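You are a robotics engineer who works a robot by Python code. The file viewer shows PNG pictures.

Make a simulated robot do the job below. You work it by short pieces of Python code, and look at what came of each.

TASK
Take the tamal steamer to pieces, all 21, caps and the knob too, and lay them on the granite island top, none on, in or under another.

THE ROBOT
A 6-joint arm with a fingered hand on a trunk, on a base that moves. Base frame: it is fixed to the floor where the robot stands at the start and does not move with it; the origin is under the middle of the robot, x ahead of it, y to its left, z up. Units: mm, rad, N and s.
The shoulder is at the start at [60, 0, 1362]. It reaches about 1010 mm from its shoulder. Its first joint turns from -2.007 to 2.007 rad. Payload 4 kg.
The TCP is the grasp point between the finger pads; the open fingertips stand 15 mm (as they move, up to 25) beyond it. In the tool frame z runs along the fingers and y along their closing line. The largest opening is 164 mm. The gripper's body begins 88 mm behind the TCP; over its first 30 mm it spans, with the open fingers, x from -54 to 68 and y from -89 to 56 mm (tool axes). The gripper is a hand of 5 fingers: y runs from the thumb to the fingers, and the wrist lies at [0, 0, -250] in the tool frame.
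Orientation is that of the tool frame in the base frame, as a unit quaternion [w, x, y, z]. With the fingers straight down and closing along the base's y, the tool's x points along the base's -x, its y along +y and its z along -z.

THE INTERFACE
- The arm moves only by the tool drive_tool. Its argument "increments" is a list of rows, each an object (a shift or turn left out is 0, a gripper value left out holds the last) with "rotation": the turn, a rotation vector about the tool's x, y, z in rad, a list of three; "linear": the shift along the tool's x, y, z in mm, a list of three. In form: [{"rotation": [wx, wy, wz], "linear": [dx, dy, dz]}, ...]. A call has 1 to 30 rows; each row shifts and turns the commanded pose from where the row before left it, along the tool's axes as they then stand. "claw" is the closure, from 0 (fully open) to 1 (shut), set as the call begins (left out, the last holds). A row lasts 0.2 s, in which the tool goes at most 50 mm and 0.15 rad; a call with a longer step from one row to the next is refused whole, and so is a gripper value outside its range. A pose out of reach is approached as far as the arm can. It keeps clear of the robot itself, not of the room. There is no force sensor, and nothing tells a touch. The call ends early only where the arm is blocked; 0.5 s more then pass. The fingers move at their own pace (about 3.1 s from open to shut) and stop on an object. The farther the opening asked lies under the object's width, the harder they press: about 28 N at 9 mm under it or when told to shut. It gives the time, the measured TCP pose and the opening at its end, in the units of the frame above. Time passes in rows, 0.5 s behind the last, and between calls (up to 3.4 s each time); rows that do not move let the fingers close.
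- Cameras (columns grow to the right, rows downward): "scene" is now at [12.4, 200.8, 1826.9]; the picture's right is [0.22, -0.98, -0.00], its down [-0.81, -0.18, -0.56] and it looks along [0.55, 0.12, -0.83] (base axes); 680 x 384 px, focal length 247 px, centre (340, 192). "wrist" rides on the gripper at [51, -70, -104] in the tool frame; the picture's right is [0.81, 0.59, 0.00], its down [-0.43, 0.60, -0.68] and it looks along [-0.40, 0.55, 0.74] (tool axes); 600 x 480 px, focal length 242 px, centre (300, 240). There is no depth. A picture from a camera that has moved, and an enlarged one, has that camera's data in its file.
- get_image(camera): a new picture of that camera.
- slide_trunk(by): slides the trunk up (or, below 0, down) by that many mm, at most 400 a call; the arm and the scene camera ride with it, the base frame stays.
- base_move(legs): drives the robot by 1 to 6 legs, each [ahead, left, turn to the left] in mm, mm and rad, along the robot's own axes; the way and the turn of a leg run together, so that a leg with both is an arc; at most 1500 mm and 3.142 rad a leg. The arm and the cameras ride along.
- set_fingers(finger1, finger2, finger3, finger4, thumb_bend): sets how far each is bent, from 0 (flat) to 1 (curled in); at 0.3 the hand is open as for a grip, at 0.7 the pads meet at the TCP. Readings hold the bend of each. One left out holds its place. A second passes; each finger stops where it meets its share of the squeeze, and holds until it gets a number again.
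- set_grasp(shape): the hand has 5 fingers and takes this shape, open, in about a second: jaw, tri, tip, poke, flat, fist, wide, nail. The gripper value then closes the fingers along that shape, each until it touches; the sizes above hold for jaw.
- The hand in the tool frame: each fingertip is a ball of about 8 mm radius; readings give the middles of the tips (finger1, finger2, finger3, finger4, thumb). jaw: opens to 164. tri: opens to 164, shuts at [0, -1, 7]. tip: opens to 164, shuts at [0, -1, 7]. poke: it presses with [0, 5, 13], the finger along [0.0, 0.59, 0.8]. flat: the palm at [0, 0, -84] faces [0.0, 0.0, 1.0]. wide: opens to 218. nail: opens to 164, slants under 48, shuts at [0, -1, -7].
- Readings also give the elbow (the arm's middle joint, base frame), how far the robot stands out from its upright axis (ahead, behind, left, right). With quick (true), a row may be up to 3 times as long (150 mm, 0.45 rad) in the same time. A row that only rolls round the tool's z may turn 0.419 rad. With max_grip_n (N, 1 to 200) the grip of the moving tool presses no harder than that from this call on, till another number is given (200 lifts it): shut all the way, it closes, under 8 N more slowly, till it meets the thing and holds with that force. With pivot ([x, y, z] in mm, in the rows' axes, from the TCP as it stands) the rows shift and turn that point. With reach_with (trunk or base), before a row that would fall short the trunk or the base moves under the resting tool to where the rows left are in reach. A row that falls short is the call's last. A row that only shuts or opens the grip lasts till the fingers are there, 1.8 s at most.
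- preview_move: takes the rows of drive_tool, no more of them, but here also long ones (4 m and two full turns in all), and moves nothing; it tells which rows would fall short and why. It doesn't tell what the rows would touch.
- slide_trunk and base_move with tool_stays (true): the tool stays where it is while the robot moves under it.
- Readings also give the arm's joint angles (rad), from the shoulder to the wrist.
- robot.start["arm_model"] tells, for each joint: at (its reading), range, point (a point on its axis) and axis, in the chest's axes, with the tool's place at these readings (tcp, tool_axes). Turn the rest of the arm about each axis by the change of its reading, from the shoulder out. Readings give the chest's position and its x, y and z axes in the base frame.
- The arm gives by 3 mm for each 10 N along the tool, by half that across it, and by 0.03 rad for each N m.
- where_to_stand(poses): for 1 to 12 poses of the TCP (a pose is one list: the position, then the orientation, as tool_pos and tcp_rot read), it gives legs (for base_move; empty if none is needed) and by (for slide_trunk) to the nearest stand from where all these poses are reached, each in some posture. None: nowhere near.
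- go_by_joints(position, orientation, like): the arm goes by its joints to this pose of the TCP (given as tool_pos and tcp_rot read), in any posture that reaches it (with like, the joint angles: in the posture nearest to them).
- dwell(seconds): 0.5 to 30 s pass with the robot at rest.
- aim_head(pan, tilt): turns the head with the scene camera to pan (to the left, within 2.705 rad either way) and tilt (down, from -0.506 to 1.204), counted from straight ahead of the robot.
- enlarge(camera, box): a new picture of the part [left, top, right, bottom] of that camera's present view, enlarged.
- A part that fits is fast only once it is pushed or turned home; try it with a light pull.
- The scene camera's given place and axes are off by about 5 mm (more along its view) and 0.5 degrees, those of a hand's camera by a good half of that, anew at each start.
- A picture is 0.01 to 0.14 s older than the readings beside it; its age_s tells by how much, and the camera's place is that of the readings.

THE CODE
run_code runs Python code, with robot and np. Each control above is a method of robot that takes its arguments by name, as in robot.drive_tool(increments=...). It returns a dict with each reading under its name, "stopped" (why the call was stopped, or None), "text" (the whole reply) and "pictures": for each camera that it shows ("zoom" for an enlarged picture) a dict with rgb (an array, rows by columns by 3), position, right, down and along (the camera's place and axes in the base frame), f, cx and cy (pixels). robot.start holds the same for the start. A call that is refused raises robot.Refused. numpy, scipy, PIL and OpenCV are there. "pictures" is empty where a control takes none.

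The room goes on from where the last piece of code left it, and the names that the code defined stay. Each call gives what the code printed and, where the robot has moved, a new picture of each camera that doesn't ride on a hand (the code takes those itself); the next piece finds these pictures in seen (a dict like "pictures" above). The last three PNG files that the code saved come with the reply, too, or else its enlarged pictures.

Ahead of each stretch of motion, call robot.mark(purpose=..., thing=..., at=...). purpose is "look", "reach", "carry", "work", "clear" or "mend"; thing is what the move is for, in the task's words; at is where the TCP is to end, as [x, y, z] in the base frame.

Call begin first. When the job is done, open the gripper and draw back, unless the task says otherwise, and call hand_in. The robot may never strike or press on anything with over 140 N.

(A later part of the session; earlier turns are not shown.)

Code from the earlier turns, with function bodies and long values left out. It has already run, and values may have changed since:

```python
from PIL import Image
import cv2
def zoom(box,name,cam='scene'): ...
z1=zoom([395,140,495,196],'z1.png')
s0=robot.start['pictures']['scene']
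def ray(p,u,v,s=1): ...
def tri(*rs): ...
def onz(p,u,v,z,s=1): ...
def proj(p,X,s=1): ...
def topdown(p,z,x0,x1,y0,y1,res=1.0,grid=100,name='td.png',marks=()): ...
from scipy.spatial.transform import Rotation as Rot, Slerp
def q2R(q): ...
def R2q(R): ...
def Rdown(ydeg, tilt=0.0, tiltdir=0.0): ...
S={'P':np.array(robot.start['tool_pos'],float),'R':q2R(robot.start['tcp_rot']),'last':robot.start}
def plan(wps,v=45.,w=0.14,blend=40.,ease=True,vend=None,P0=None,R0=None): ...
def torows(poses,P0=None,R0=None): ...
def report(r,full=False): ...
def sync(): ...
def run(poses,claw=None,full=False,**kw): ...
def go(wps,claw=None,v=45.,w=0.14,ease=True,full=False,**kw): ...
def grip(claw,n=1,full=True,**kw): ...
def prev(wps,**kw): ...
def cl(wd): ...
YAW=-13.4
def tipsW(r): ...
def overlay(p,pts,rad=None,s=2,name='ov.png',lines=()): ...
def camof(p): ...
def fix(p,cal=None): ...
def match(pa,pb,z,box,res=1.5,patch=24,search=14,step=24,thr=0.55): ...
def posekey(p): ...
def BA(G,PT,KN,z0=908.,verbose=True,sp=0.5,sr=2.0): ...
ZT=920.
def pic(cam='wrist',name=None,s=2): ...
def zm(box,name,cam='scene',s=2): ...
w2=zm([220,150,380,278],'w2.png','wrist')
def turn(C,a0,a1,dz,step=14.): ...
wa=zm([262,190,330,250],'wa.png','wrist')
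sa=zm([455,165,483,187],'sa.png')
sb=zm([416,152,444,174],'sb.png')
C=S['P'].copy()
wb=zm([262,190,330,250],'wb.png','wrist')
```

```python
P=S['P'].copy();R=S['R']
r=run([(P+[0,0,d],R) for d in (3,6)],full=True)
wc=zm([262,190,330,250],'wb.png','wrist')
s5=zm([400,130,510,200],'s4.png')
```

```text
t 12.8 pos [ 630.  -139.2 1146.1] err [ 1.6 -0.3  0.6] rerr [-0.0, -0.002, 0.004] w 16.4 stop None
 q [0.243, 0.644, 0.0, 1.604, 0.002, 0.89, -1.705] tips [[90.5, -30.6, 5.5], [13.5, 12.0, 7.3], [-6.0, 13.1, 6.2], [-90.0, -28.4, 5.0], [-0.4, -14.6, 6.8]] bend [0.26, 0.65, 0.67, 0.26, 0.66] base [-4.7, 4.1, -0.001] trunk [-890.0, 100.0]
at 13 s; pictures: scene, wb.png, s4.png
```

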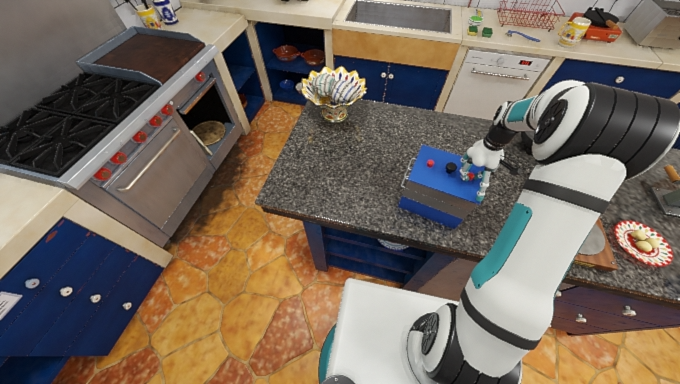

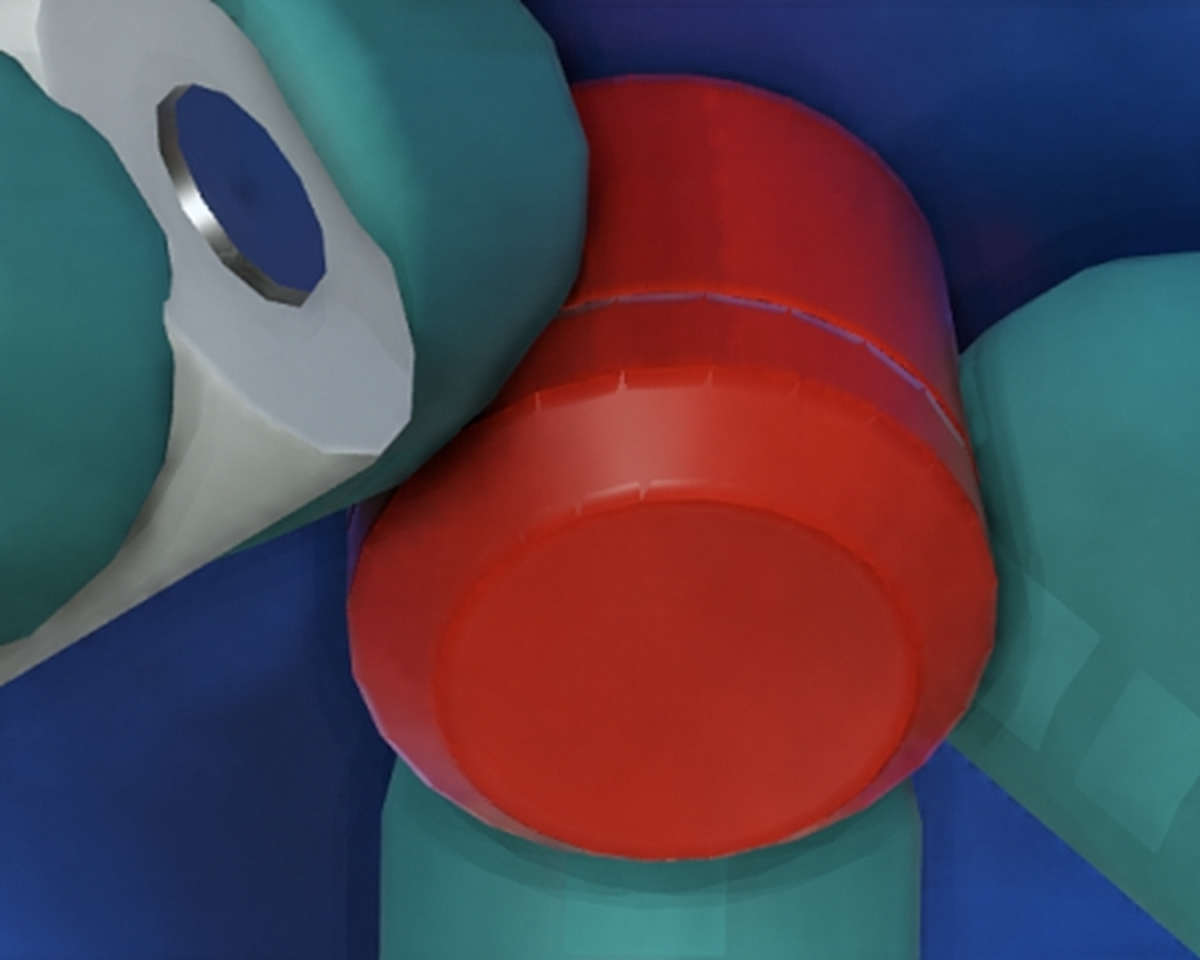

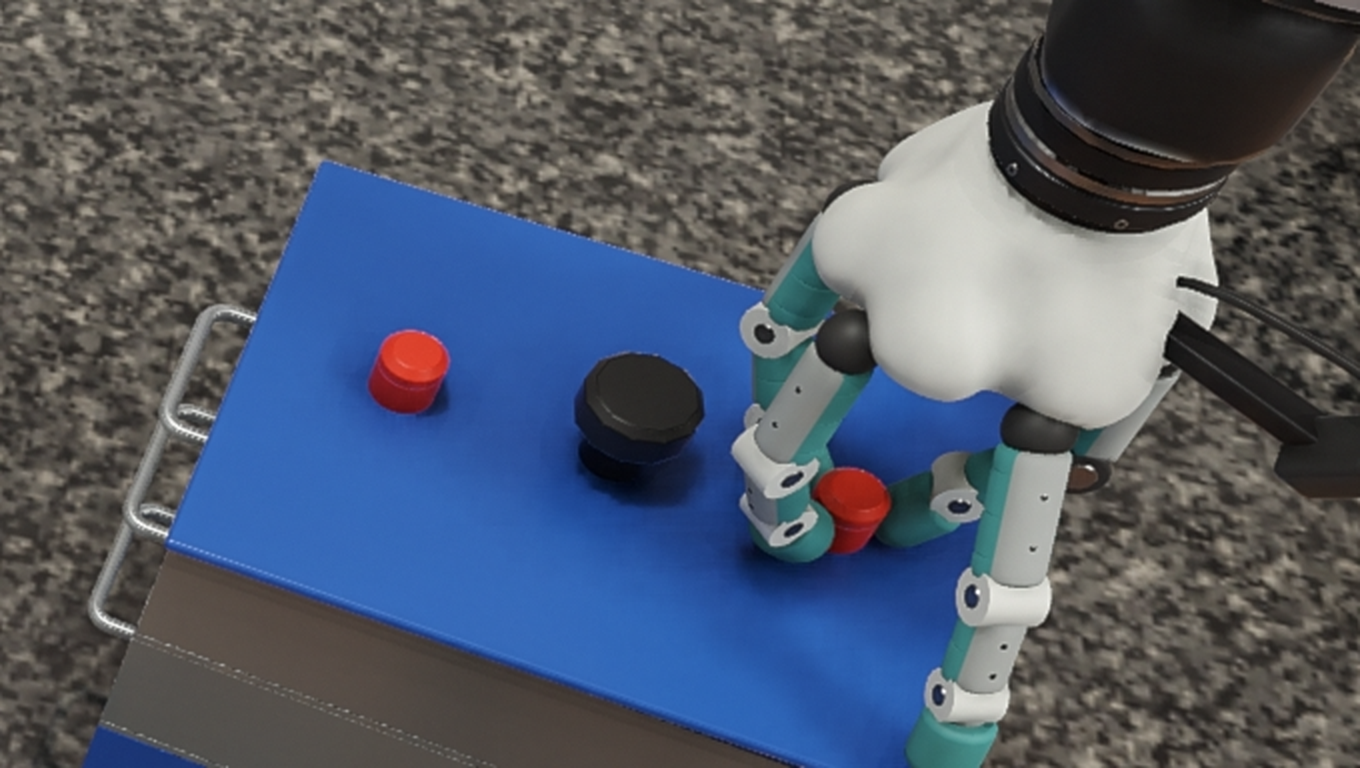

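```python
def tm(A,B,c,h=14,s=12):
    A=cv2.resize(A.astype('f4'),None,fx=4,fy=4,interpolation=cv2.INTER_CUBIC);B=cv2.resize(B.astype('f4'),None,fx=4,fy=4,interpolation=cv2.INTER_CUBIC)
    u,v=int(c[0]*4),int(c[1]*4);h*=4;s*=4
    g=lambda I: np.linalg.norm(np.stack([cv2.Sobel(cv2.GaussianBlur(I,(0,0),3),-1,1,0),cv2.Sobel(cv2.GaussianBlur(I,(0,0),3),-1,0,1)]),axis=(0,3)).astype('f4')
    m=cv2.matchTemplate(g(B)[v-h-s:v+h+s,u-h-s:u+h+s],g(A)[v-h:v+h,u-h:u+h],cv2.TM_CCOEFF_NORMED)
    _,mx,_,(j,i)=cv2.minMaxLoc(m); return np.array([j-s,i-s])/4,mx
z1b=zm([395,140,495,196],'z1b.png')
Image.fromarray(z1['rgb']).resize((1360,768),Image.LANCZOS).save('z1a.png')
for n,c,h in [('capL',(237,157),24),('knob',(377,183),42),('capR',(502,244),24),('FL',(181,42),14),('NL',(92,262),10)]:
    print(n,tm(z1['rgb'],z1b['rgb'],c,h,14))
X=np.array([628.4,-138.9,1137.7]); print('px per mm up',proj(z1b,X+[0,0,1])-proj(z1b,X))
```

```text
capL (array([ 5.5 , -0.25]), 0.9584490060806274)
knob (array([ 7.75, -2.5 ]), 0.8797080516815186)
capR (array([12.25, -4.25]), 0.5600438117980957)
FL (array([ 7.25, -4.  ]), 0.7265473008155823)
NL (array([4.5 , 2.75]), 0.912728488445282)
px per mm up [ 0.85 -1.18]
at 13 s; pictures: z1b.png, z1a.png
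```

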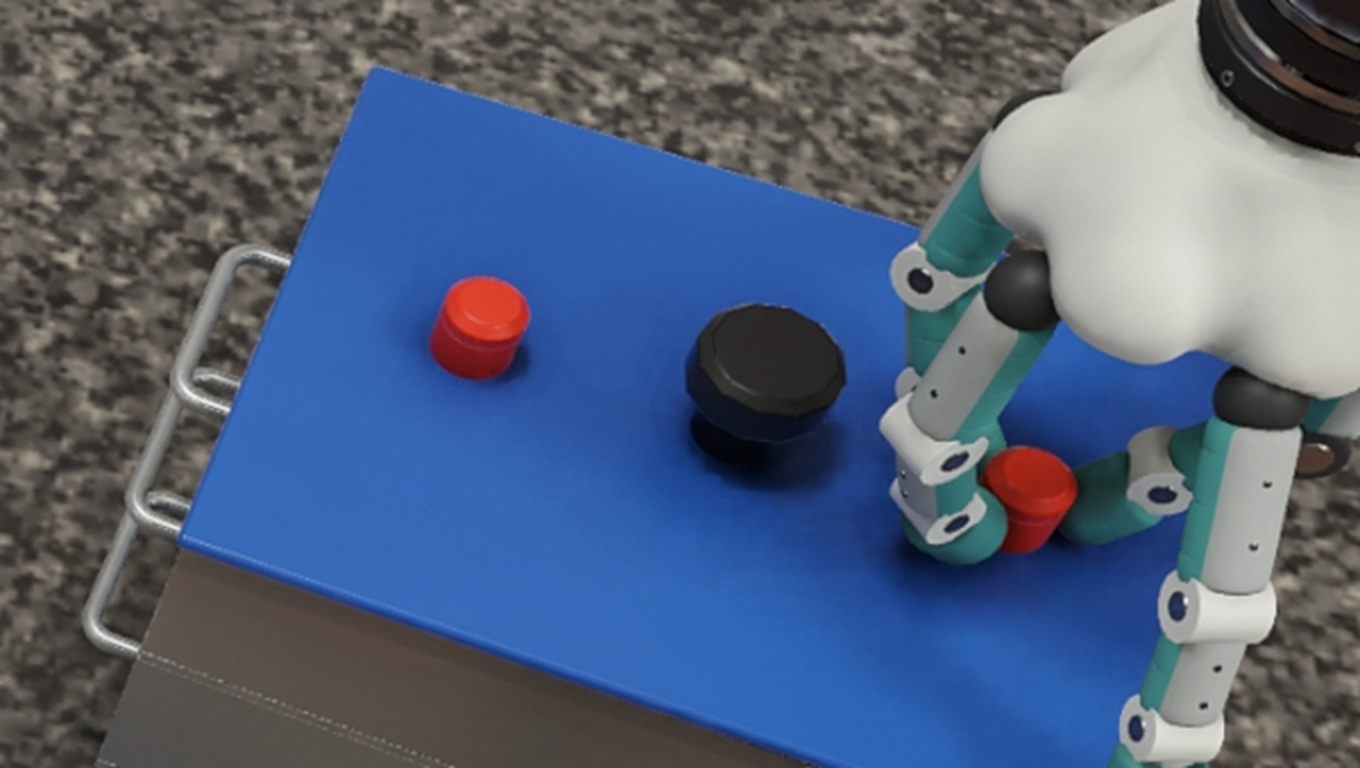

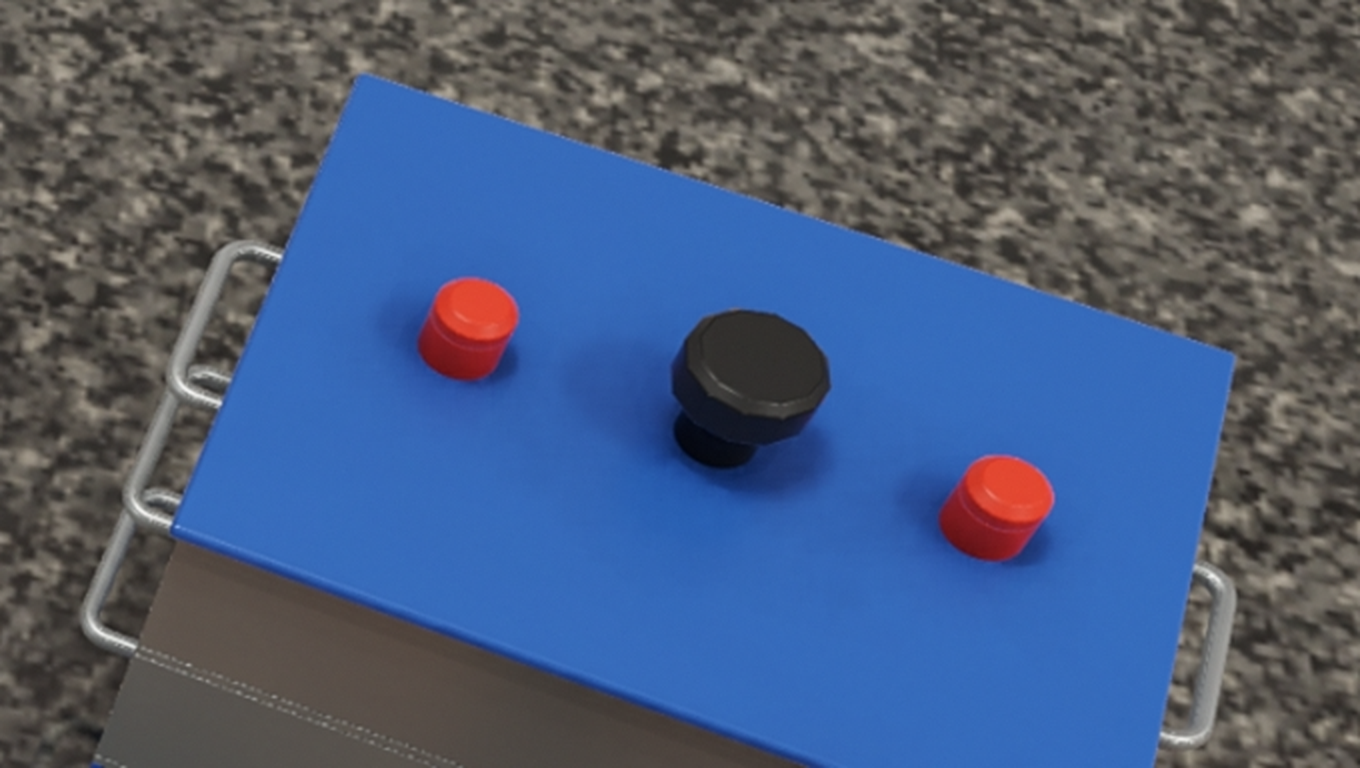

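```python
Pm=np.array(S['last']['tool_pos']);Rm=q2R(S['last']['tcp_rot'])
capw=onz(wc,678,678,Pm[2]-1.0,2); off=Rm.T@(capw-Pm); print('cap',capw,'in tool',off)
print('earlier',onz(wa,598,722,1138.5,2),onz(wb,635,697,1138.5,2),onz(w2,560,615,1137.7,2))
print(Rm.T@(onz(z1b,1027,478,Pm[2]-1,2)-Pm))
```

```text
cap [ 629.31 -135.99 1145.1 ] in tool [1.03 3.12 1.  ]
earlier [ 634.55 -135.64 1138.5 ] [ 630.5  -133.53 1138.5 ] [ 629.16 -140.75 1137.7 ]
[ 3.31 -0.06  0.99]
at 13 s; pictures: none, as the robot has not moved
```

```python
def turn_about(P,a0,a1,off,dz,step=14.):
    piv=P+Rdown(a0)@np.array([off[0],off[1],0])
    return [(p-R@np.array([off[0],off[1],0]),R) for p,R in turn(piv,a0,a1,dz,step)]
P=S['P'].copy()
r=run(turn_about(P,YAW+97,YAW+165,(2.5,0.5),-4.0,12),full=True)
wd=zm([262,190,330,250],'wb.png','wrist')
z1b=zm([395,140,495,196],'z1b.png')
for n,c,h in [('capL',(237,157),24),('knob',(377,183),42),('capR',(502,244),24),('FL',(181,42),14),('NL',(92,262),10)]:
    print(n,tm(z1['rgb'],z1b['rgb'],c,h,14))
```

```text
t 14.4 pos [ 627.7 -137.1 1141.8] err [ 0.1  -0.94  0.3 ] rerr [-0.001, -0.003, -0.0] w 16.3 stop None
 q [0.239, 0.648, 0.0, 1.611, 0.0, 0.88, -2.885] tips [[90.5, -30.6, 5.5], [8.2, 14.1, 5.8], [-11.3, 10.5, 6.1], [-90.0, -28.4, 5.0], [-0.2, -15.3, 6.4]] bend [0.26, 0.66, 0.67, 0.26, 0.66] base [-4.7, 4.1, -0.001] trunk [-890.0, 100.0]
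capL (array([1.25, 2.  ]), 0.9862866997718811)
knob (array([2.5 , 0.25]), 0.8006605505943298)
capR (array([ 5.25, -1.25]), 0.7848491072654724)
FL (array([1.5 , 0.75]), 0.8314158320426941)
NL (array([1.75, 1.75]), 0.9175340533256531)
at 14 s; pictures: scene, wb.png, z1b.png
```

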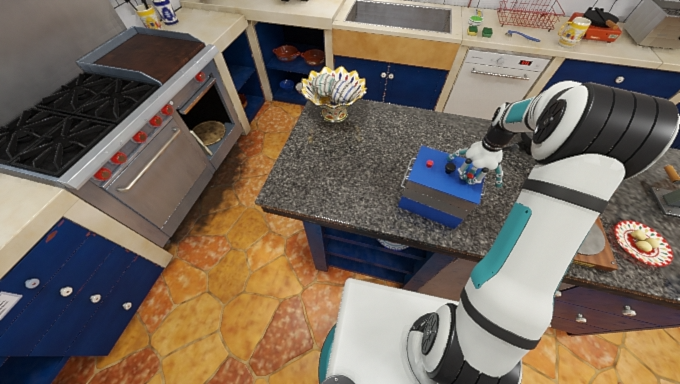

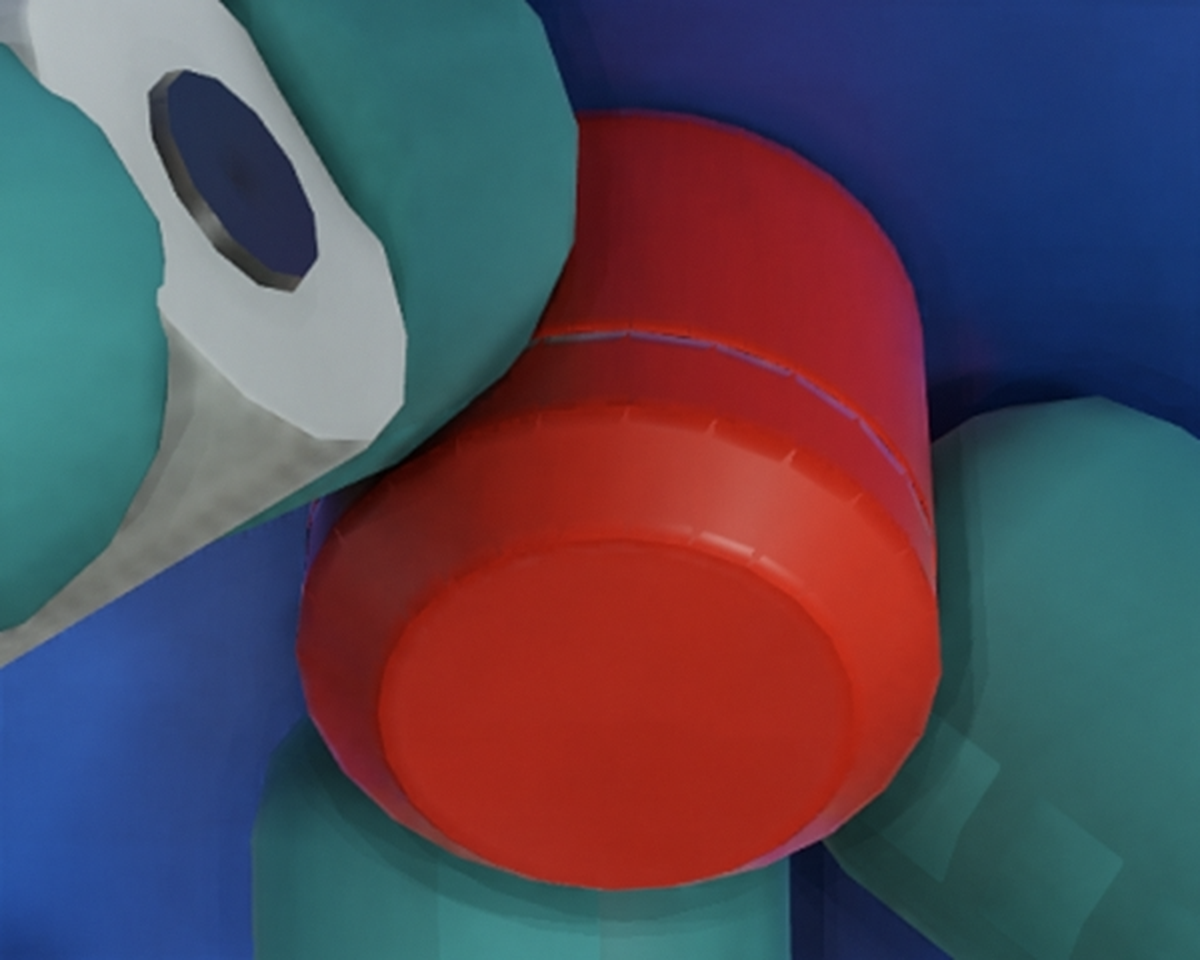

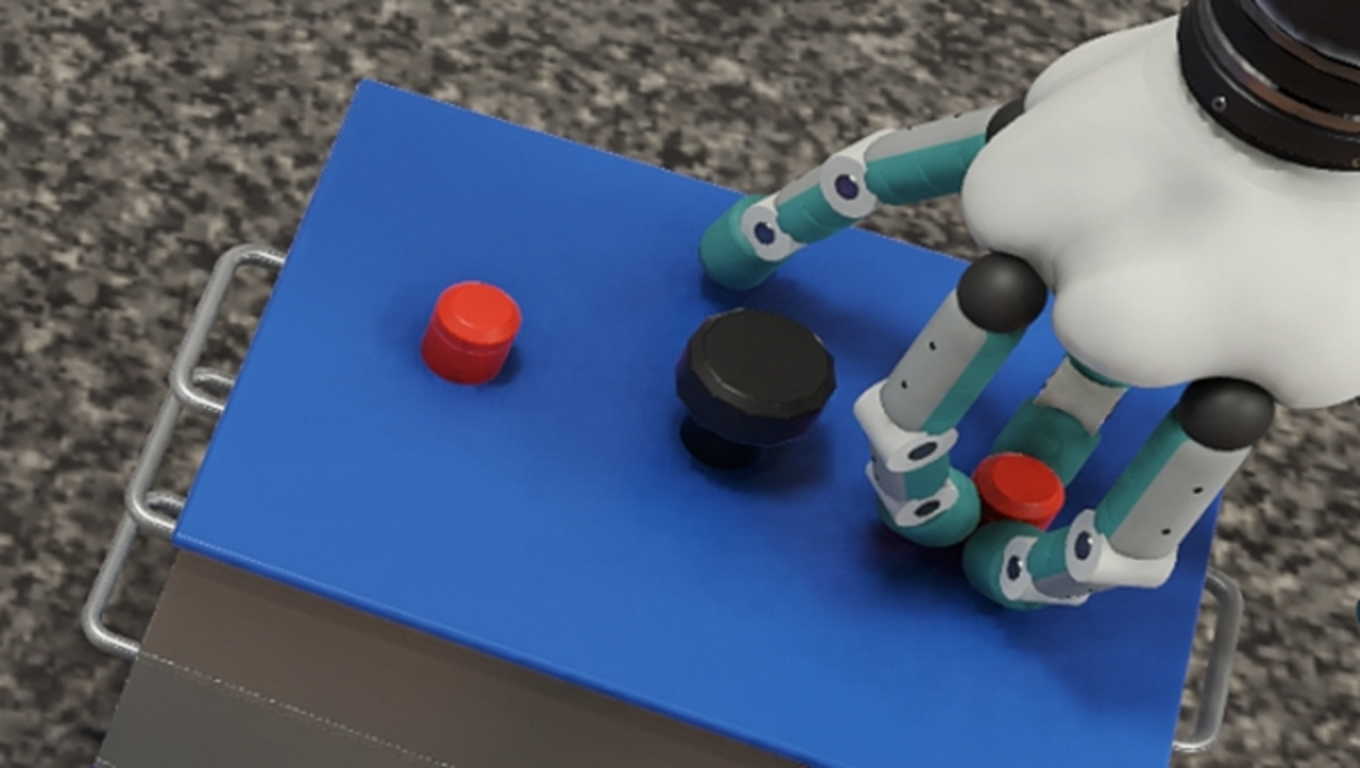

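```python
def lever(P,R,piv_tool,ftool,deg,n):
    # tilt so that the finger side (ftool) goes down, about the point piv_tool
    d=R@np.array([ftool[0],ftool[1],0.]); d[2]=0; d/=np.linalg.norm(d)
    ax=np.cross([0,0,1.],d); piv=P+R@np.array(piv_tool,float); out=[]
    for k in range(1,n+1):
        Q=Rot.from_rotvec(ax*np.radians(deg*k/n)).as_matrix(); out.append((piv+Q@(P-piv),Q@R))
    return out
f4=np.array([-90,-28.4,13.])
a=lever(S['P'],S['R'],[0,0,6],f4,5.0,2)
b=lever(*a[-1],f4,f4,5.0,4)
print(a[-1][0],b[-1][0], b[-1][0]+b[-1][1]@f4)
r=run(a+b,full=True)
wd=zm([220,150,380,278],'wb.png','wrist')
z1b=zm([395,140,495,196],'z1b.png')
for n,c,h in [('capL',(237,157),24),('knob',(377,183),42),('capR',(502,244),24),('FL',(181,42),14),('NL',(92,262),10)]:
    print(n,tm(z1['rgb'],z1b['rgb'],c,h,20))
```

```text
[ 627.98 -135.8  1141.48] [ 629.56 -134.27 1149.49] [ 694.69  -71.18 1120.3 ]
t 16.0 pos [ 629.7 -133.4 1150.5] err [0.14 0.87 1.01] rerr [-0.001, -0.005, 0.004] w 16.3 stop None
 q [0.173, 0.7, 0.0, 1.504, -0.164, 1.038, -2.733] tips [[90.5, -30.6, 5.5], [14.2, 11.0, 7.7], [-4.6, 13.0, 4.5], [-90.7, -30.5, 6.2], [-0.2, -15.3, 6.4]] bend [0.26, 0.65, 0.68, 0.26, 0.66] base [-4.7, 4.1, -0.001] trunk [-890.0, 100.0]
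capL (array([3.75, 4.  ]), 0.9856675863265991)
knob (array([4.25, 4.5 ]), 0.7452730536460876)
capR (array([ 13.75, -14.5 ]), 0.6140626072883606)
FL (array([3.25, 3.25]), 0.7900851368904114)
NL (array([4.  , 2.25]), 0.9033133387565613)
at 16 s; pictures: scene, wb.png, z1b.png
```

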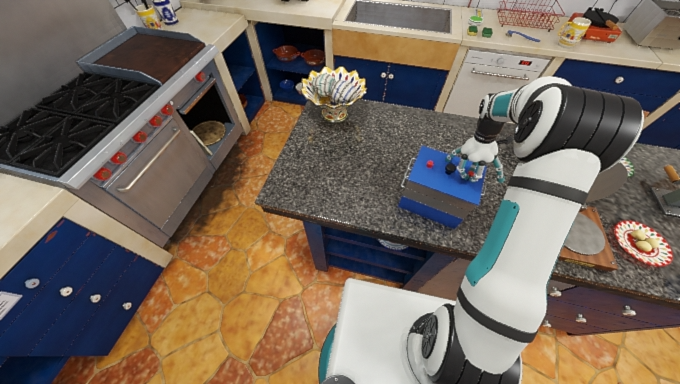

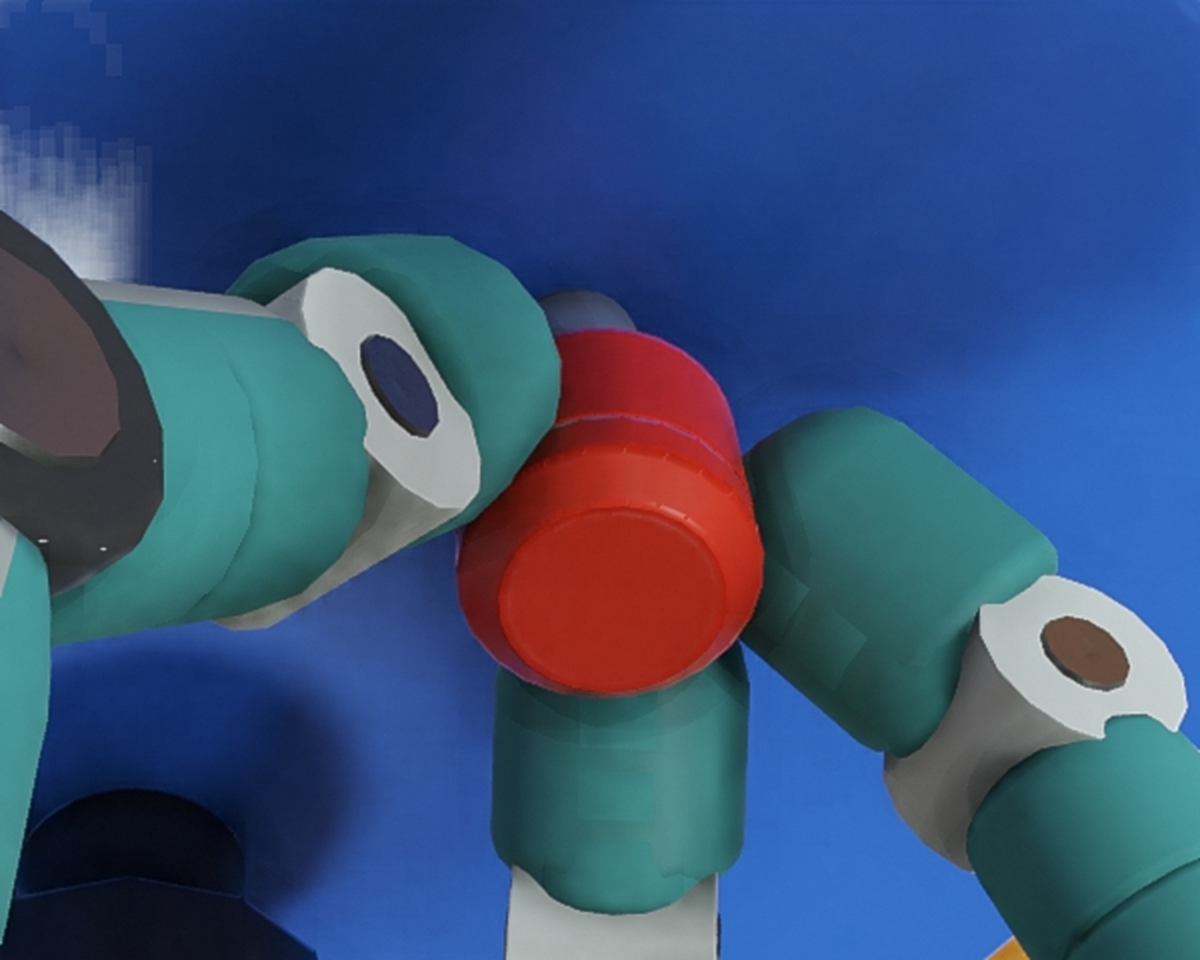

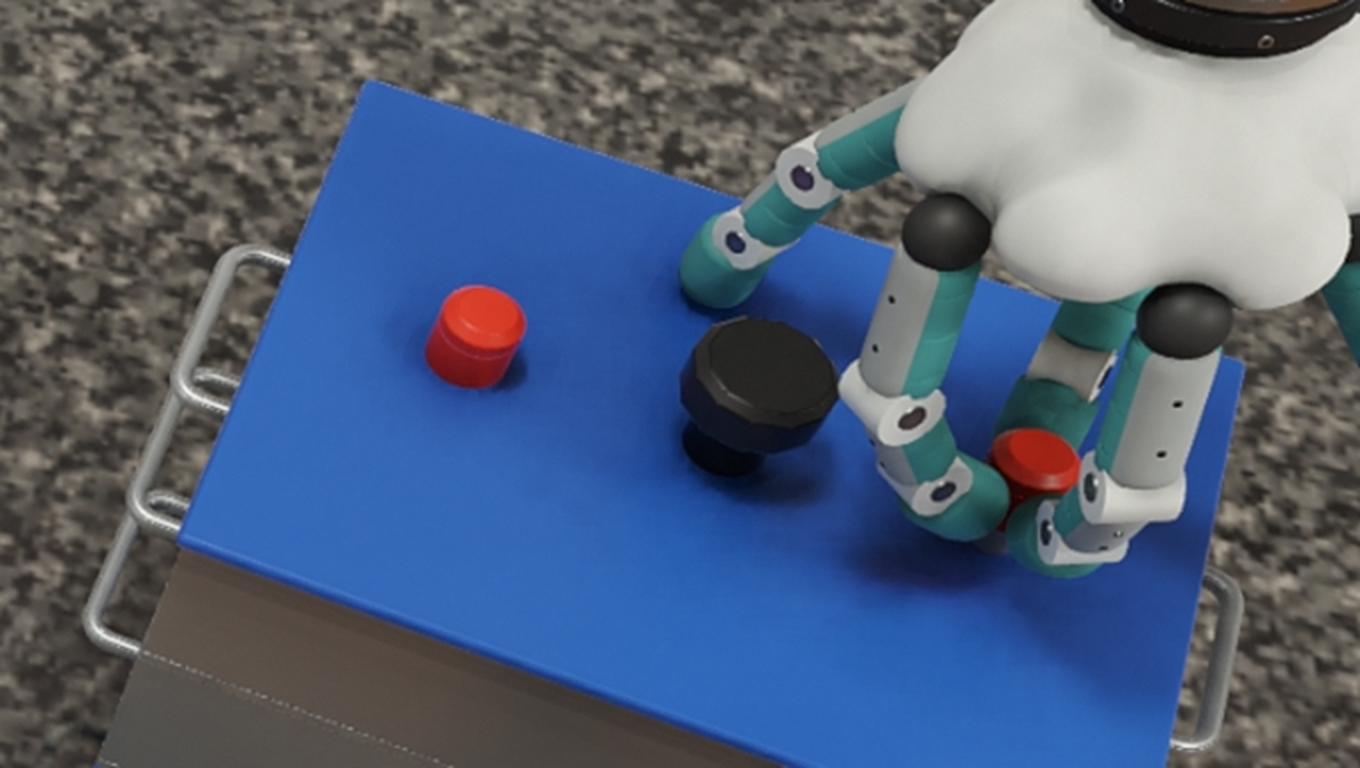

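```python
_=topdown(fix(s0),ZT,350,1400,-700,800,1.3,name='td.png')
robot.mark(purpose='carry',thing='right red cap',at=[505,-390,938])
P=S['P'].copy()
r=go([(P+[0,0,14],None,12),(P+[0,-5,35],None,30),([535,-330,1165],Rdown(115)),([505,-390,1010],Rdown(90)),([505,-390,960],None,30),([505,-390,939],None,10)],full=True)
w4=zm([220,150,380,278],'wb.png','wrist')
```

```text
t 20.4 pos [ 504.2 -392.9  939.3] err [-0.8 -2.9  0.3] rerr [-0.0, -0.002, 0.002] w 16.3 stop None
 q [0.723, 1.061, 0.0, 1.47, 0.0, 0.607, -2.295] tips [[89.2, -28.9, 4.9], [9.6, 13.4, 5.9], [-9.5, 12.9, 5.7], [-88.4, -28.7, 5.1], [0.4, -15.3, 6.9]] bend [0.27, 0.67, 0.67, 0.27, 0.66] base [-4.7, 4.1, -0.001] trunk [-890.0, 100.0]
at 20 s; pictures: scene, td.png, wb.png
```

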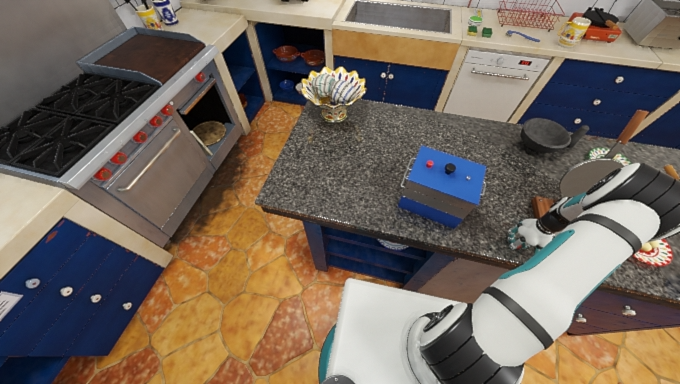

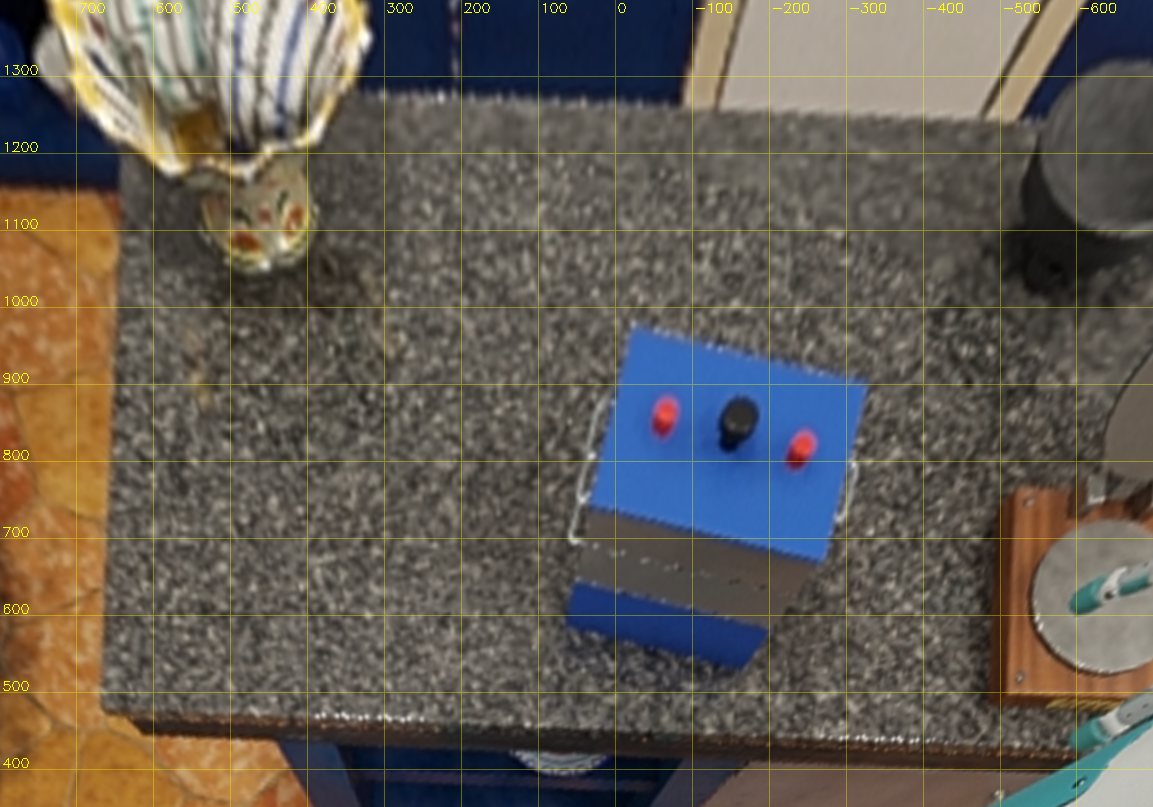

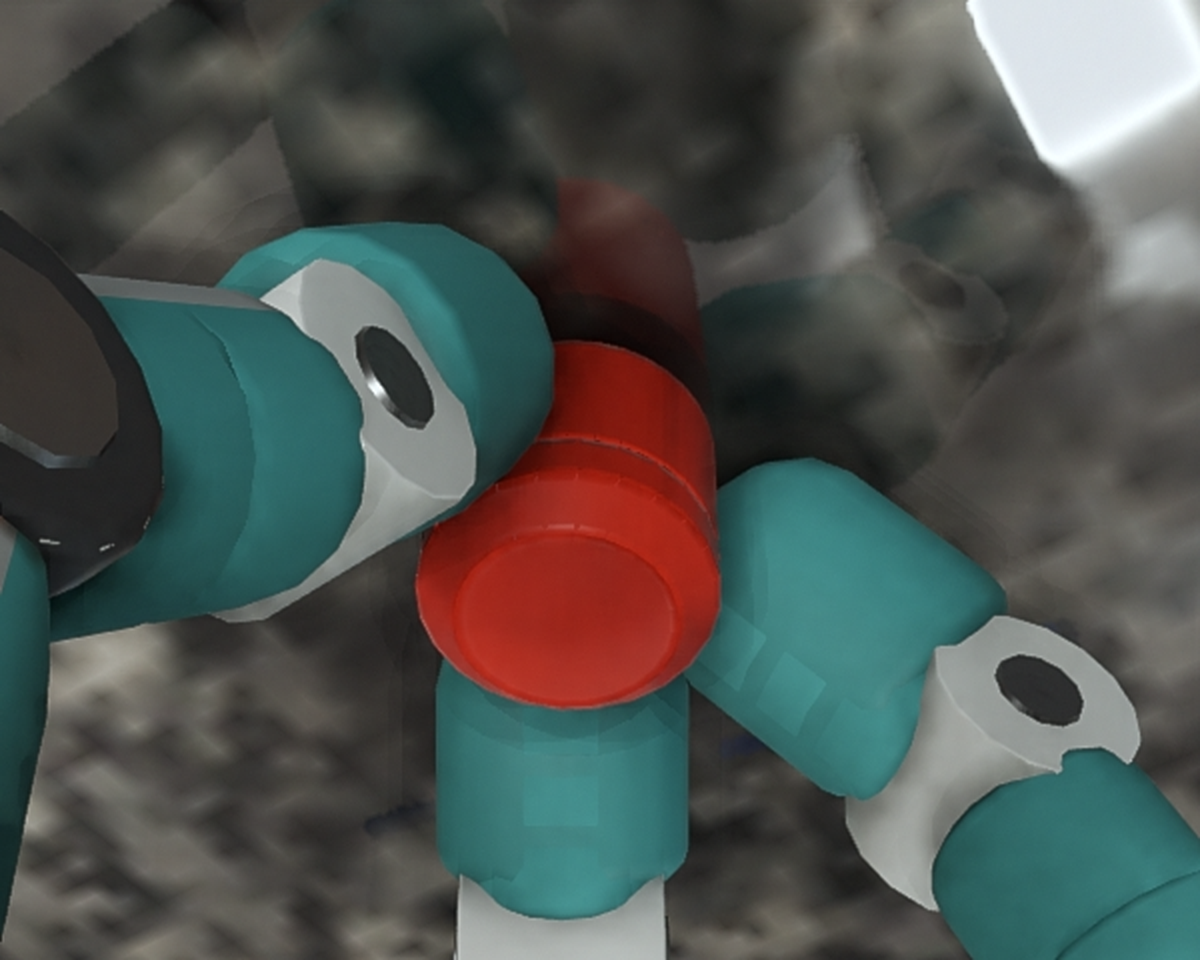

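```python
r=run([(S['P']+[0,0,-2.6],S['R'])])
robot.mark(purpose='clear',thing='right red cap',at=[505,-390,990])
r=grip(cl(45),full=True)
robot.mark(purpose='reach',thing='left red cap',at=[660.5,-4.5,1138])
RL=Rdown(35,2.0,107)   # finger 4 side a little lower
r=go([([505,-390,985],None,30),([530,-350,1160],Rdown(75)),([600,-200,1215],Rdown(55)),([660.5,-4.5,1205],RL),([660.5,-4.5,1170],RL,25)],full=True)
w5=zm([200,100,400,260],'wb.png','wrist')
z1b=zm([395,140,495,196],'z1b.png')
```

```text
t 21.1 pos [ 503.8 -390.4  937.6] err [-1.2 -0.4  1.2] rerr [-0.0, -0.002, 0.004] w 15.9 stop None
t 22.8 pos [ 503.8 -390.5  937.7] err [-1.2 -0.5  1.3] rerr [-0.0, -0.002, 0.004] w 45.2 stop None
 q [0.723, 1.065, 0.0, 1.471, 0.0, 0.604, -2.295] tips [[106.1, -34.2, -5.0], [17.6, 24.9, 6.3], [-17.9, 25.4, 6.5], [-111.9, -36.4, -9.4], [0.0, -30.5, 5.8]] bend [0.1, 0.59, 0.59, 0.0, 0.59] base [-4.7, 4.1, -0.001] trunk [-890.0, 100.0]
t 27.7 pos [ 659.5   -4.4 1172. ] err [-1.   0.1  2. ] rerr [-0.004, 0.004, -0.0] w 45.1 stop None
 q [0.023, 0.654, 0.0, 1.517, 0.038, 0.984, -0.656] tips [[106.1, -34.2, -5.0], [17.6, 24.9, 6.3], [-17.9, 25.4, 6.5], [-112.9, -36.4, -10.9], [0.0, -30.5, 5.8]] bend [0.11, 0.59, 0.59, 0.0, 0.59] base [-4.7, 4.1, -0.001] trunk [-890.0, 100.0]
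at 28 s; pictures: scene, wb.png, z1b.png
```

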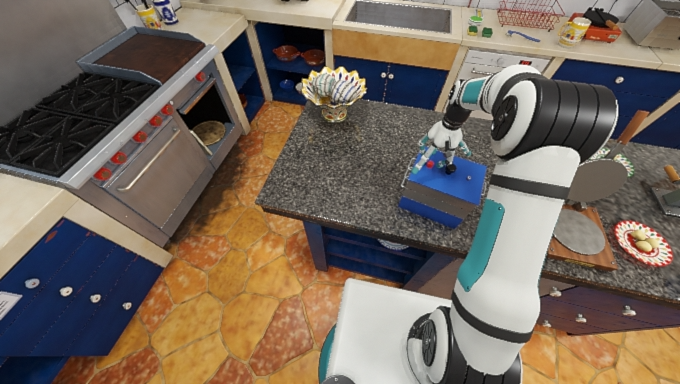

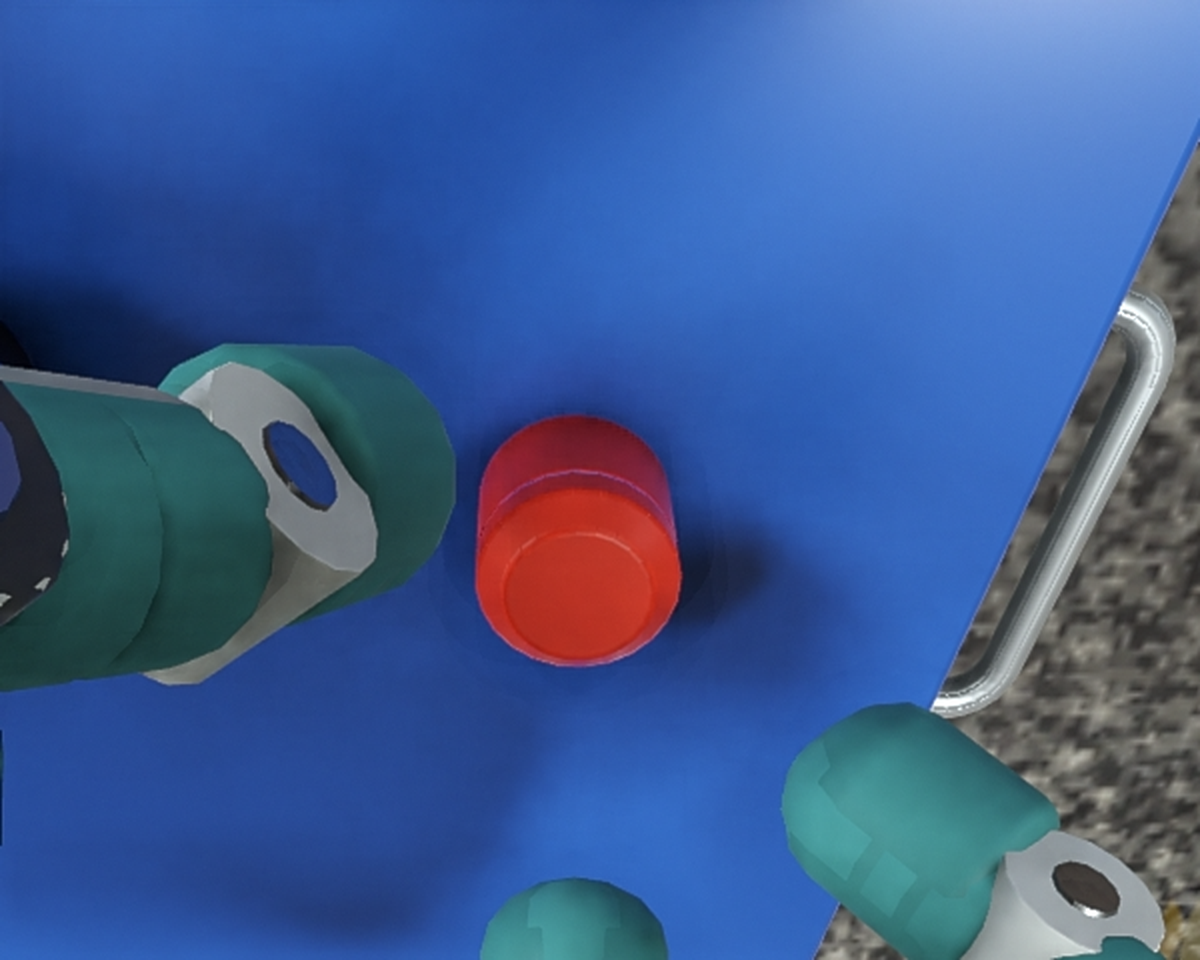

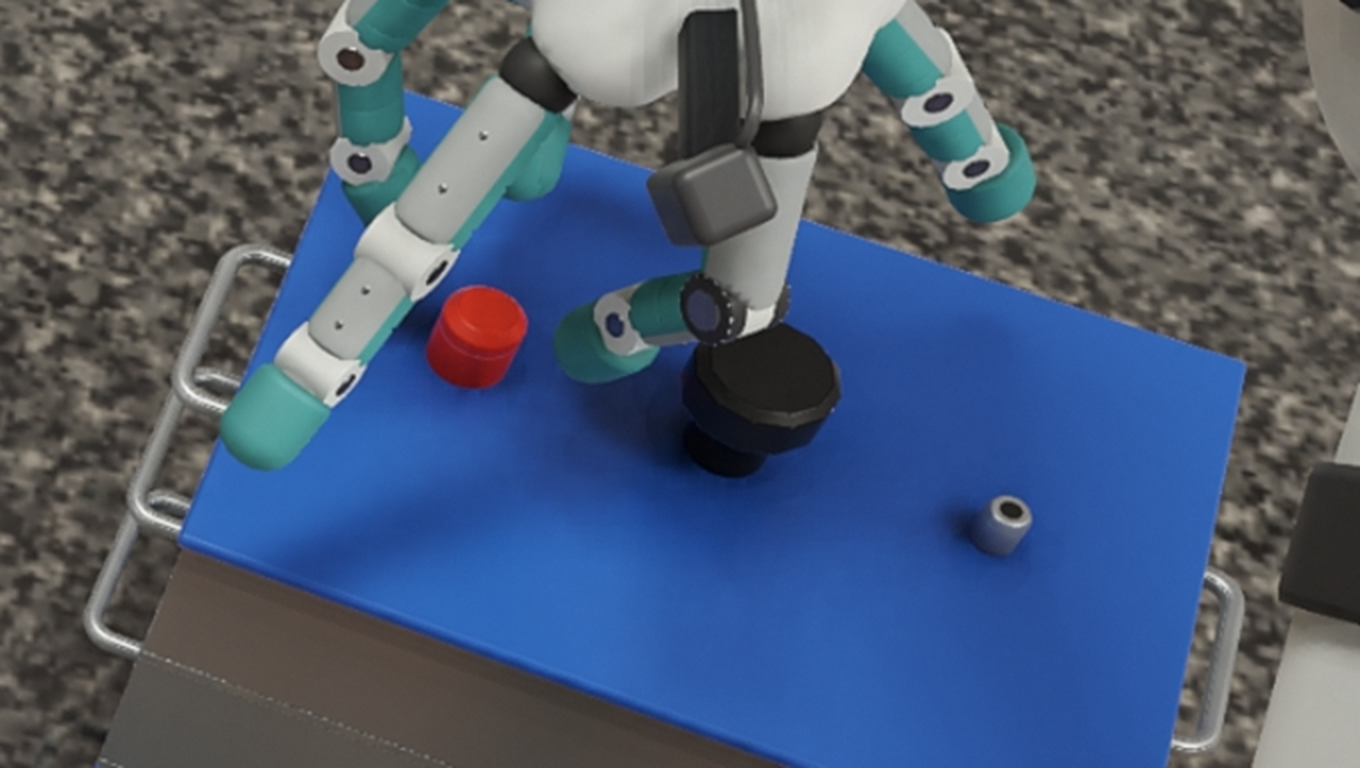

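```python
X,e=tri(ray(w5,578,592,2),ray(z1b,486,317,2)); print(X,e,onz(w5,578,592,1140,2),onz(z1b,486,317,1139,2))
CL=np.array([659.3,-5.0,1137.5])
print(onz(w5,578,592,1138,2))
```

```text
[ 662.84   -4.69 1135.24] [1.3, 1.3] [ 661.05   -3.87 1140.  ] [ 657.96   -4.29 1139.  ]
[ 662.31   -3.85 1138.  ]
at 28 s; pictures: none, as the robot has not moved
```

```python
CL=np.array([660.0,-4.2,1137.5])
r=go([(CL,RL,15)],claw=cl(40))
robot.mark(purpose='work',thing='left red cap',at=[660,-7,1150])
r=grip(1.0,n=3,max_grip_n=20)
w5=zm([220,150,380,278],'wb.png','wrist')
z1b=zm([395,140,495,196],'z1b.png')
```

```text
t 28.9 pos [ 660.7   -4.4 1137.7] err [ 0.7 -0.2  0.2] rerr [0.002, 0.005, 0.001] w 39.9 stop None
t 31.2 pos [ 660.9   -4.6 1137.2] err [ 0.9 -0.4 -0.3] rerr [-0.003, 0.001, 0.001] w 16.8 stop None
 q [0.023, 0.7, 0.0, 1.531, 0.04, 0.922, -0.66] tips [[92.9, -29.9, 2.9], [9.9, 13.7, 6.3], [-7.4, 11.7, 5.3], [-95.1, -31.2, 1.7], [-0.1, -14.5, 5.8]] bend [0.23, 0.66, 0.67, 0.22, 0.66] base [-4.7, 4.1, -0.001] trunk [-890.0, 100.0]
at 31 s; pictures: scene, wb.png, z1b.png
```

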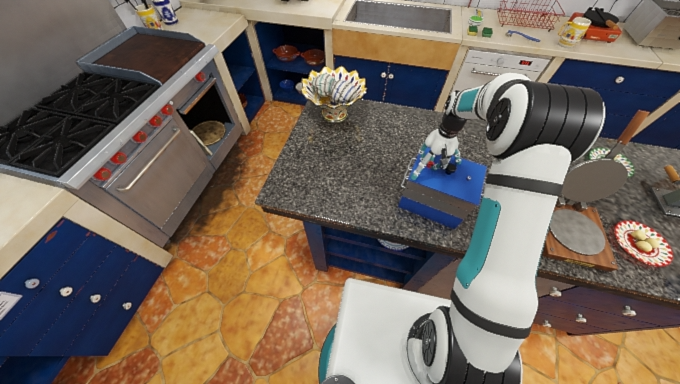

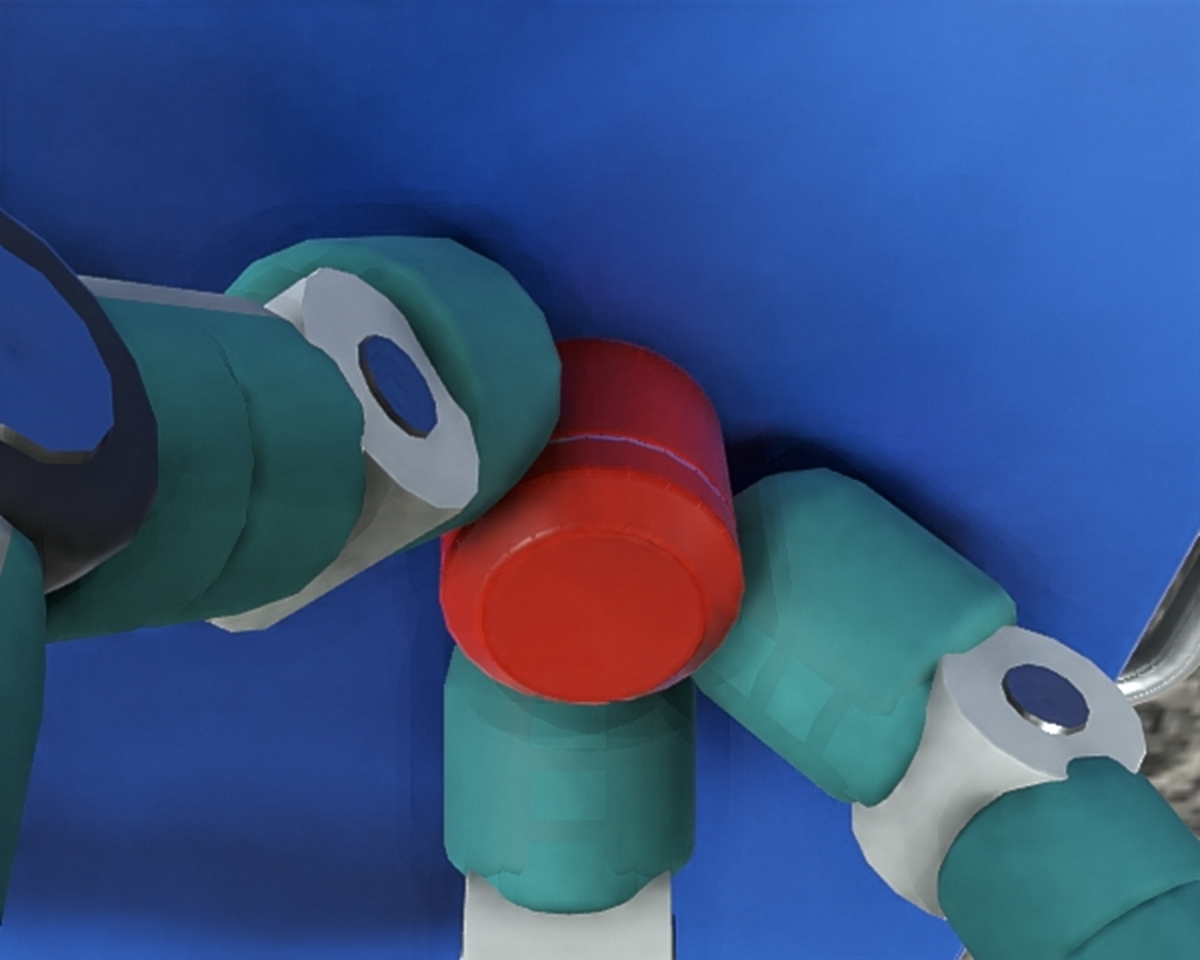

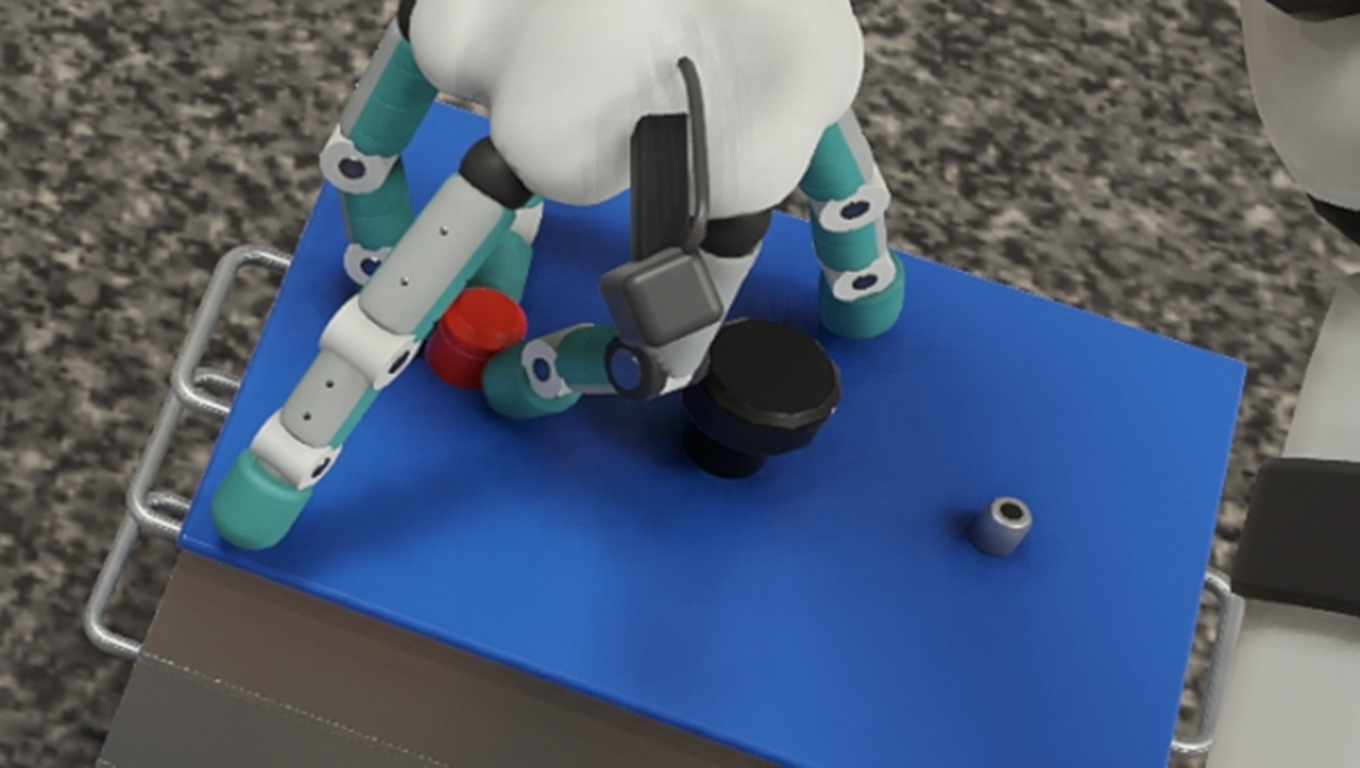

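```python
f4=np.array([-93,-30,11.5])
a=lever(S['P'],S['R'],[0,0,6],f4,1.5,1)
b=lever(*a[-1],f4,f4,6.5,5)
print(b[-1][0], b[-1][0]+b[-1][1]@f4)
r=run(a+b,full=True)
wd=zm([220,150,380,278],'wb.png','wrist')
z1b=zm([395,140,495,196],'z1b.png')
```

```text
[ 660.81   -6.83 1148.34] [ 688.55  -96.89 1120.05]
t 32.8 pos [ 659.3   -7.9 1149.4] err [-1.51 -1.07  1.06] rerr [-0.005, -0.001, 0.005] w 16.5 stop None
 q [0.08, 0.717, 0.0, 1.48, 0.187, 1.012, -0.799] tips [[89.3, -29.2, 4.8], [9.9, 13.7, 6.3], [-7.4, 11.7, 5.3], [-89.8, -29.6, 4.2], [-0.1, -14.5, 5.8]] bend [0.27, 0.66, 0.67, 0.26, 0.66] base [-4.7, 4.1, -0.001] trunk [-890.0, 100.0]
at 33 s; pictures: scene, wb.png, z1b.png
```

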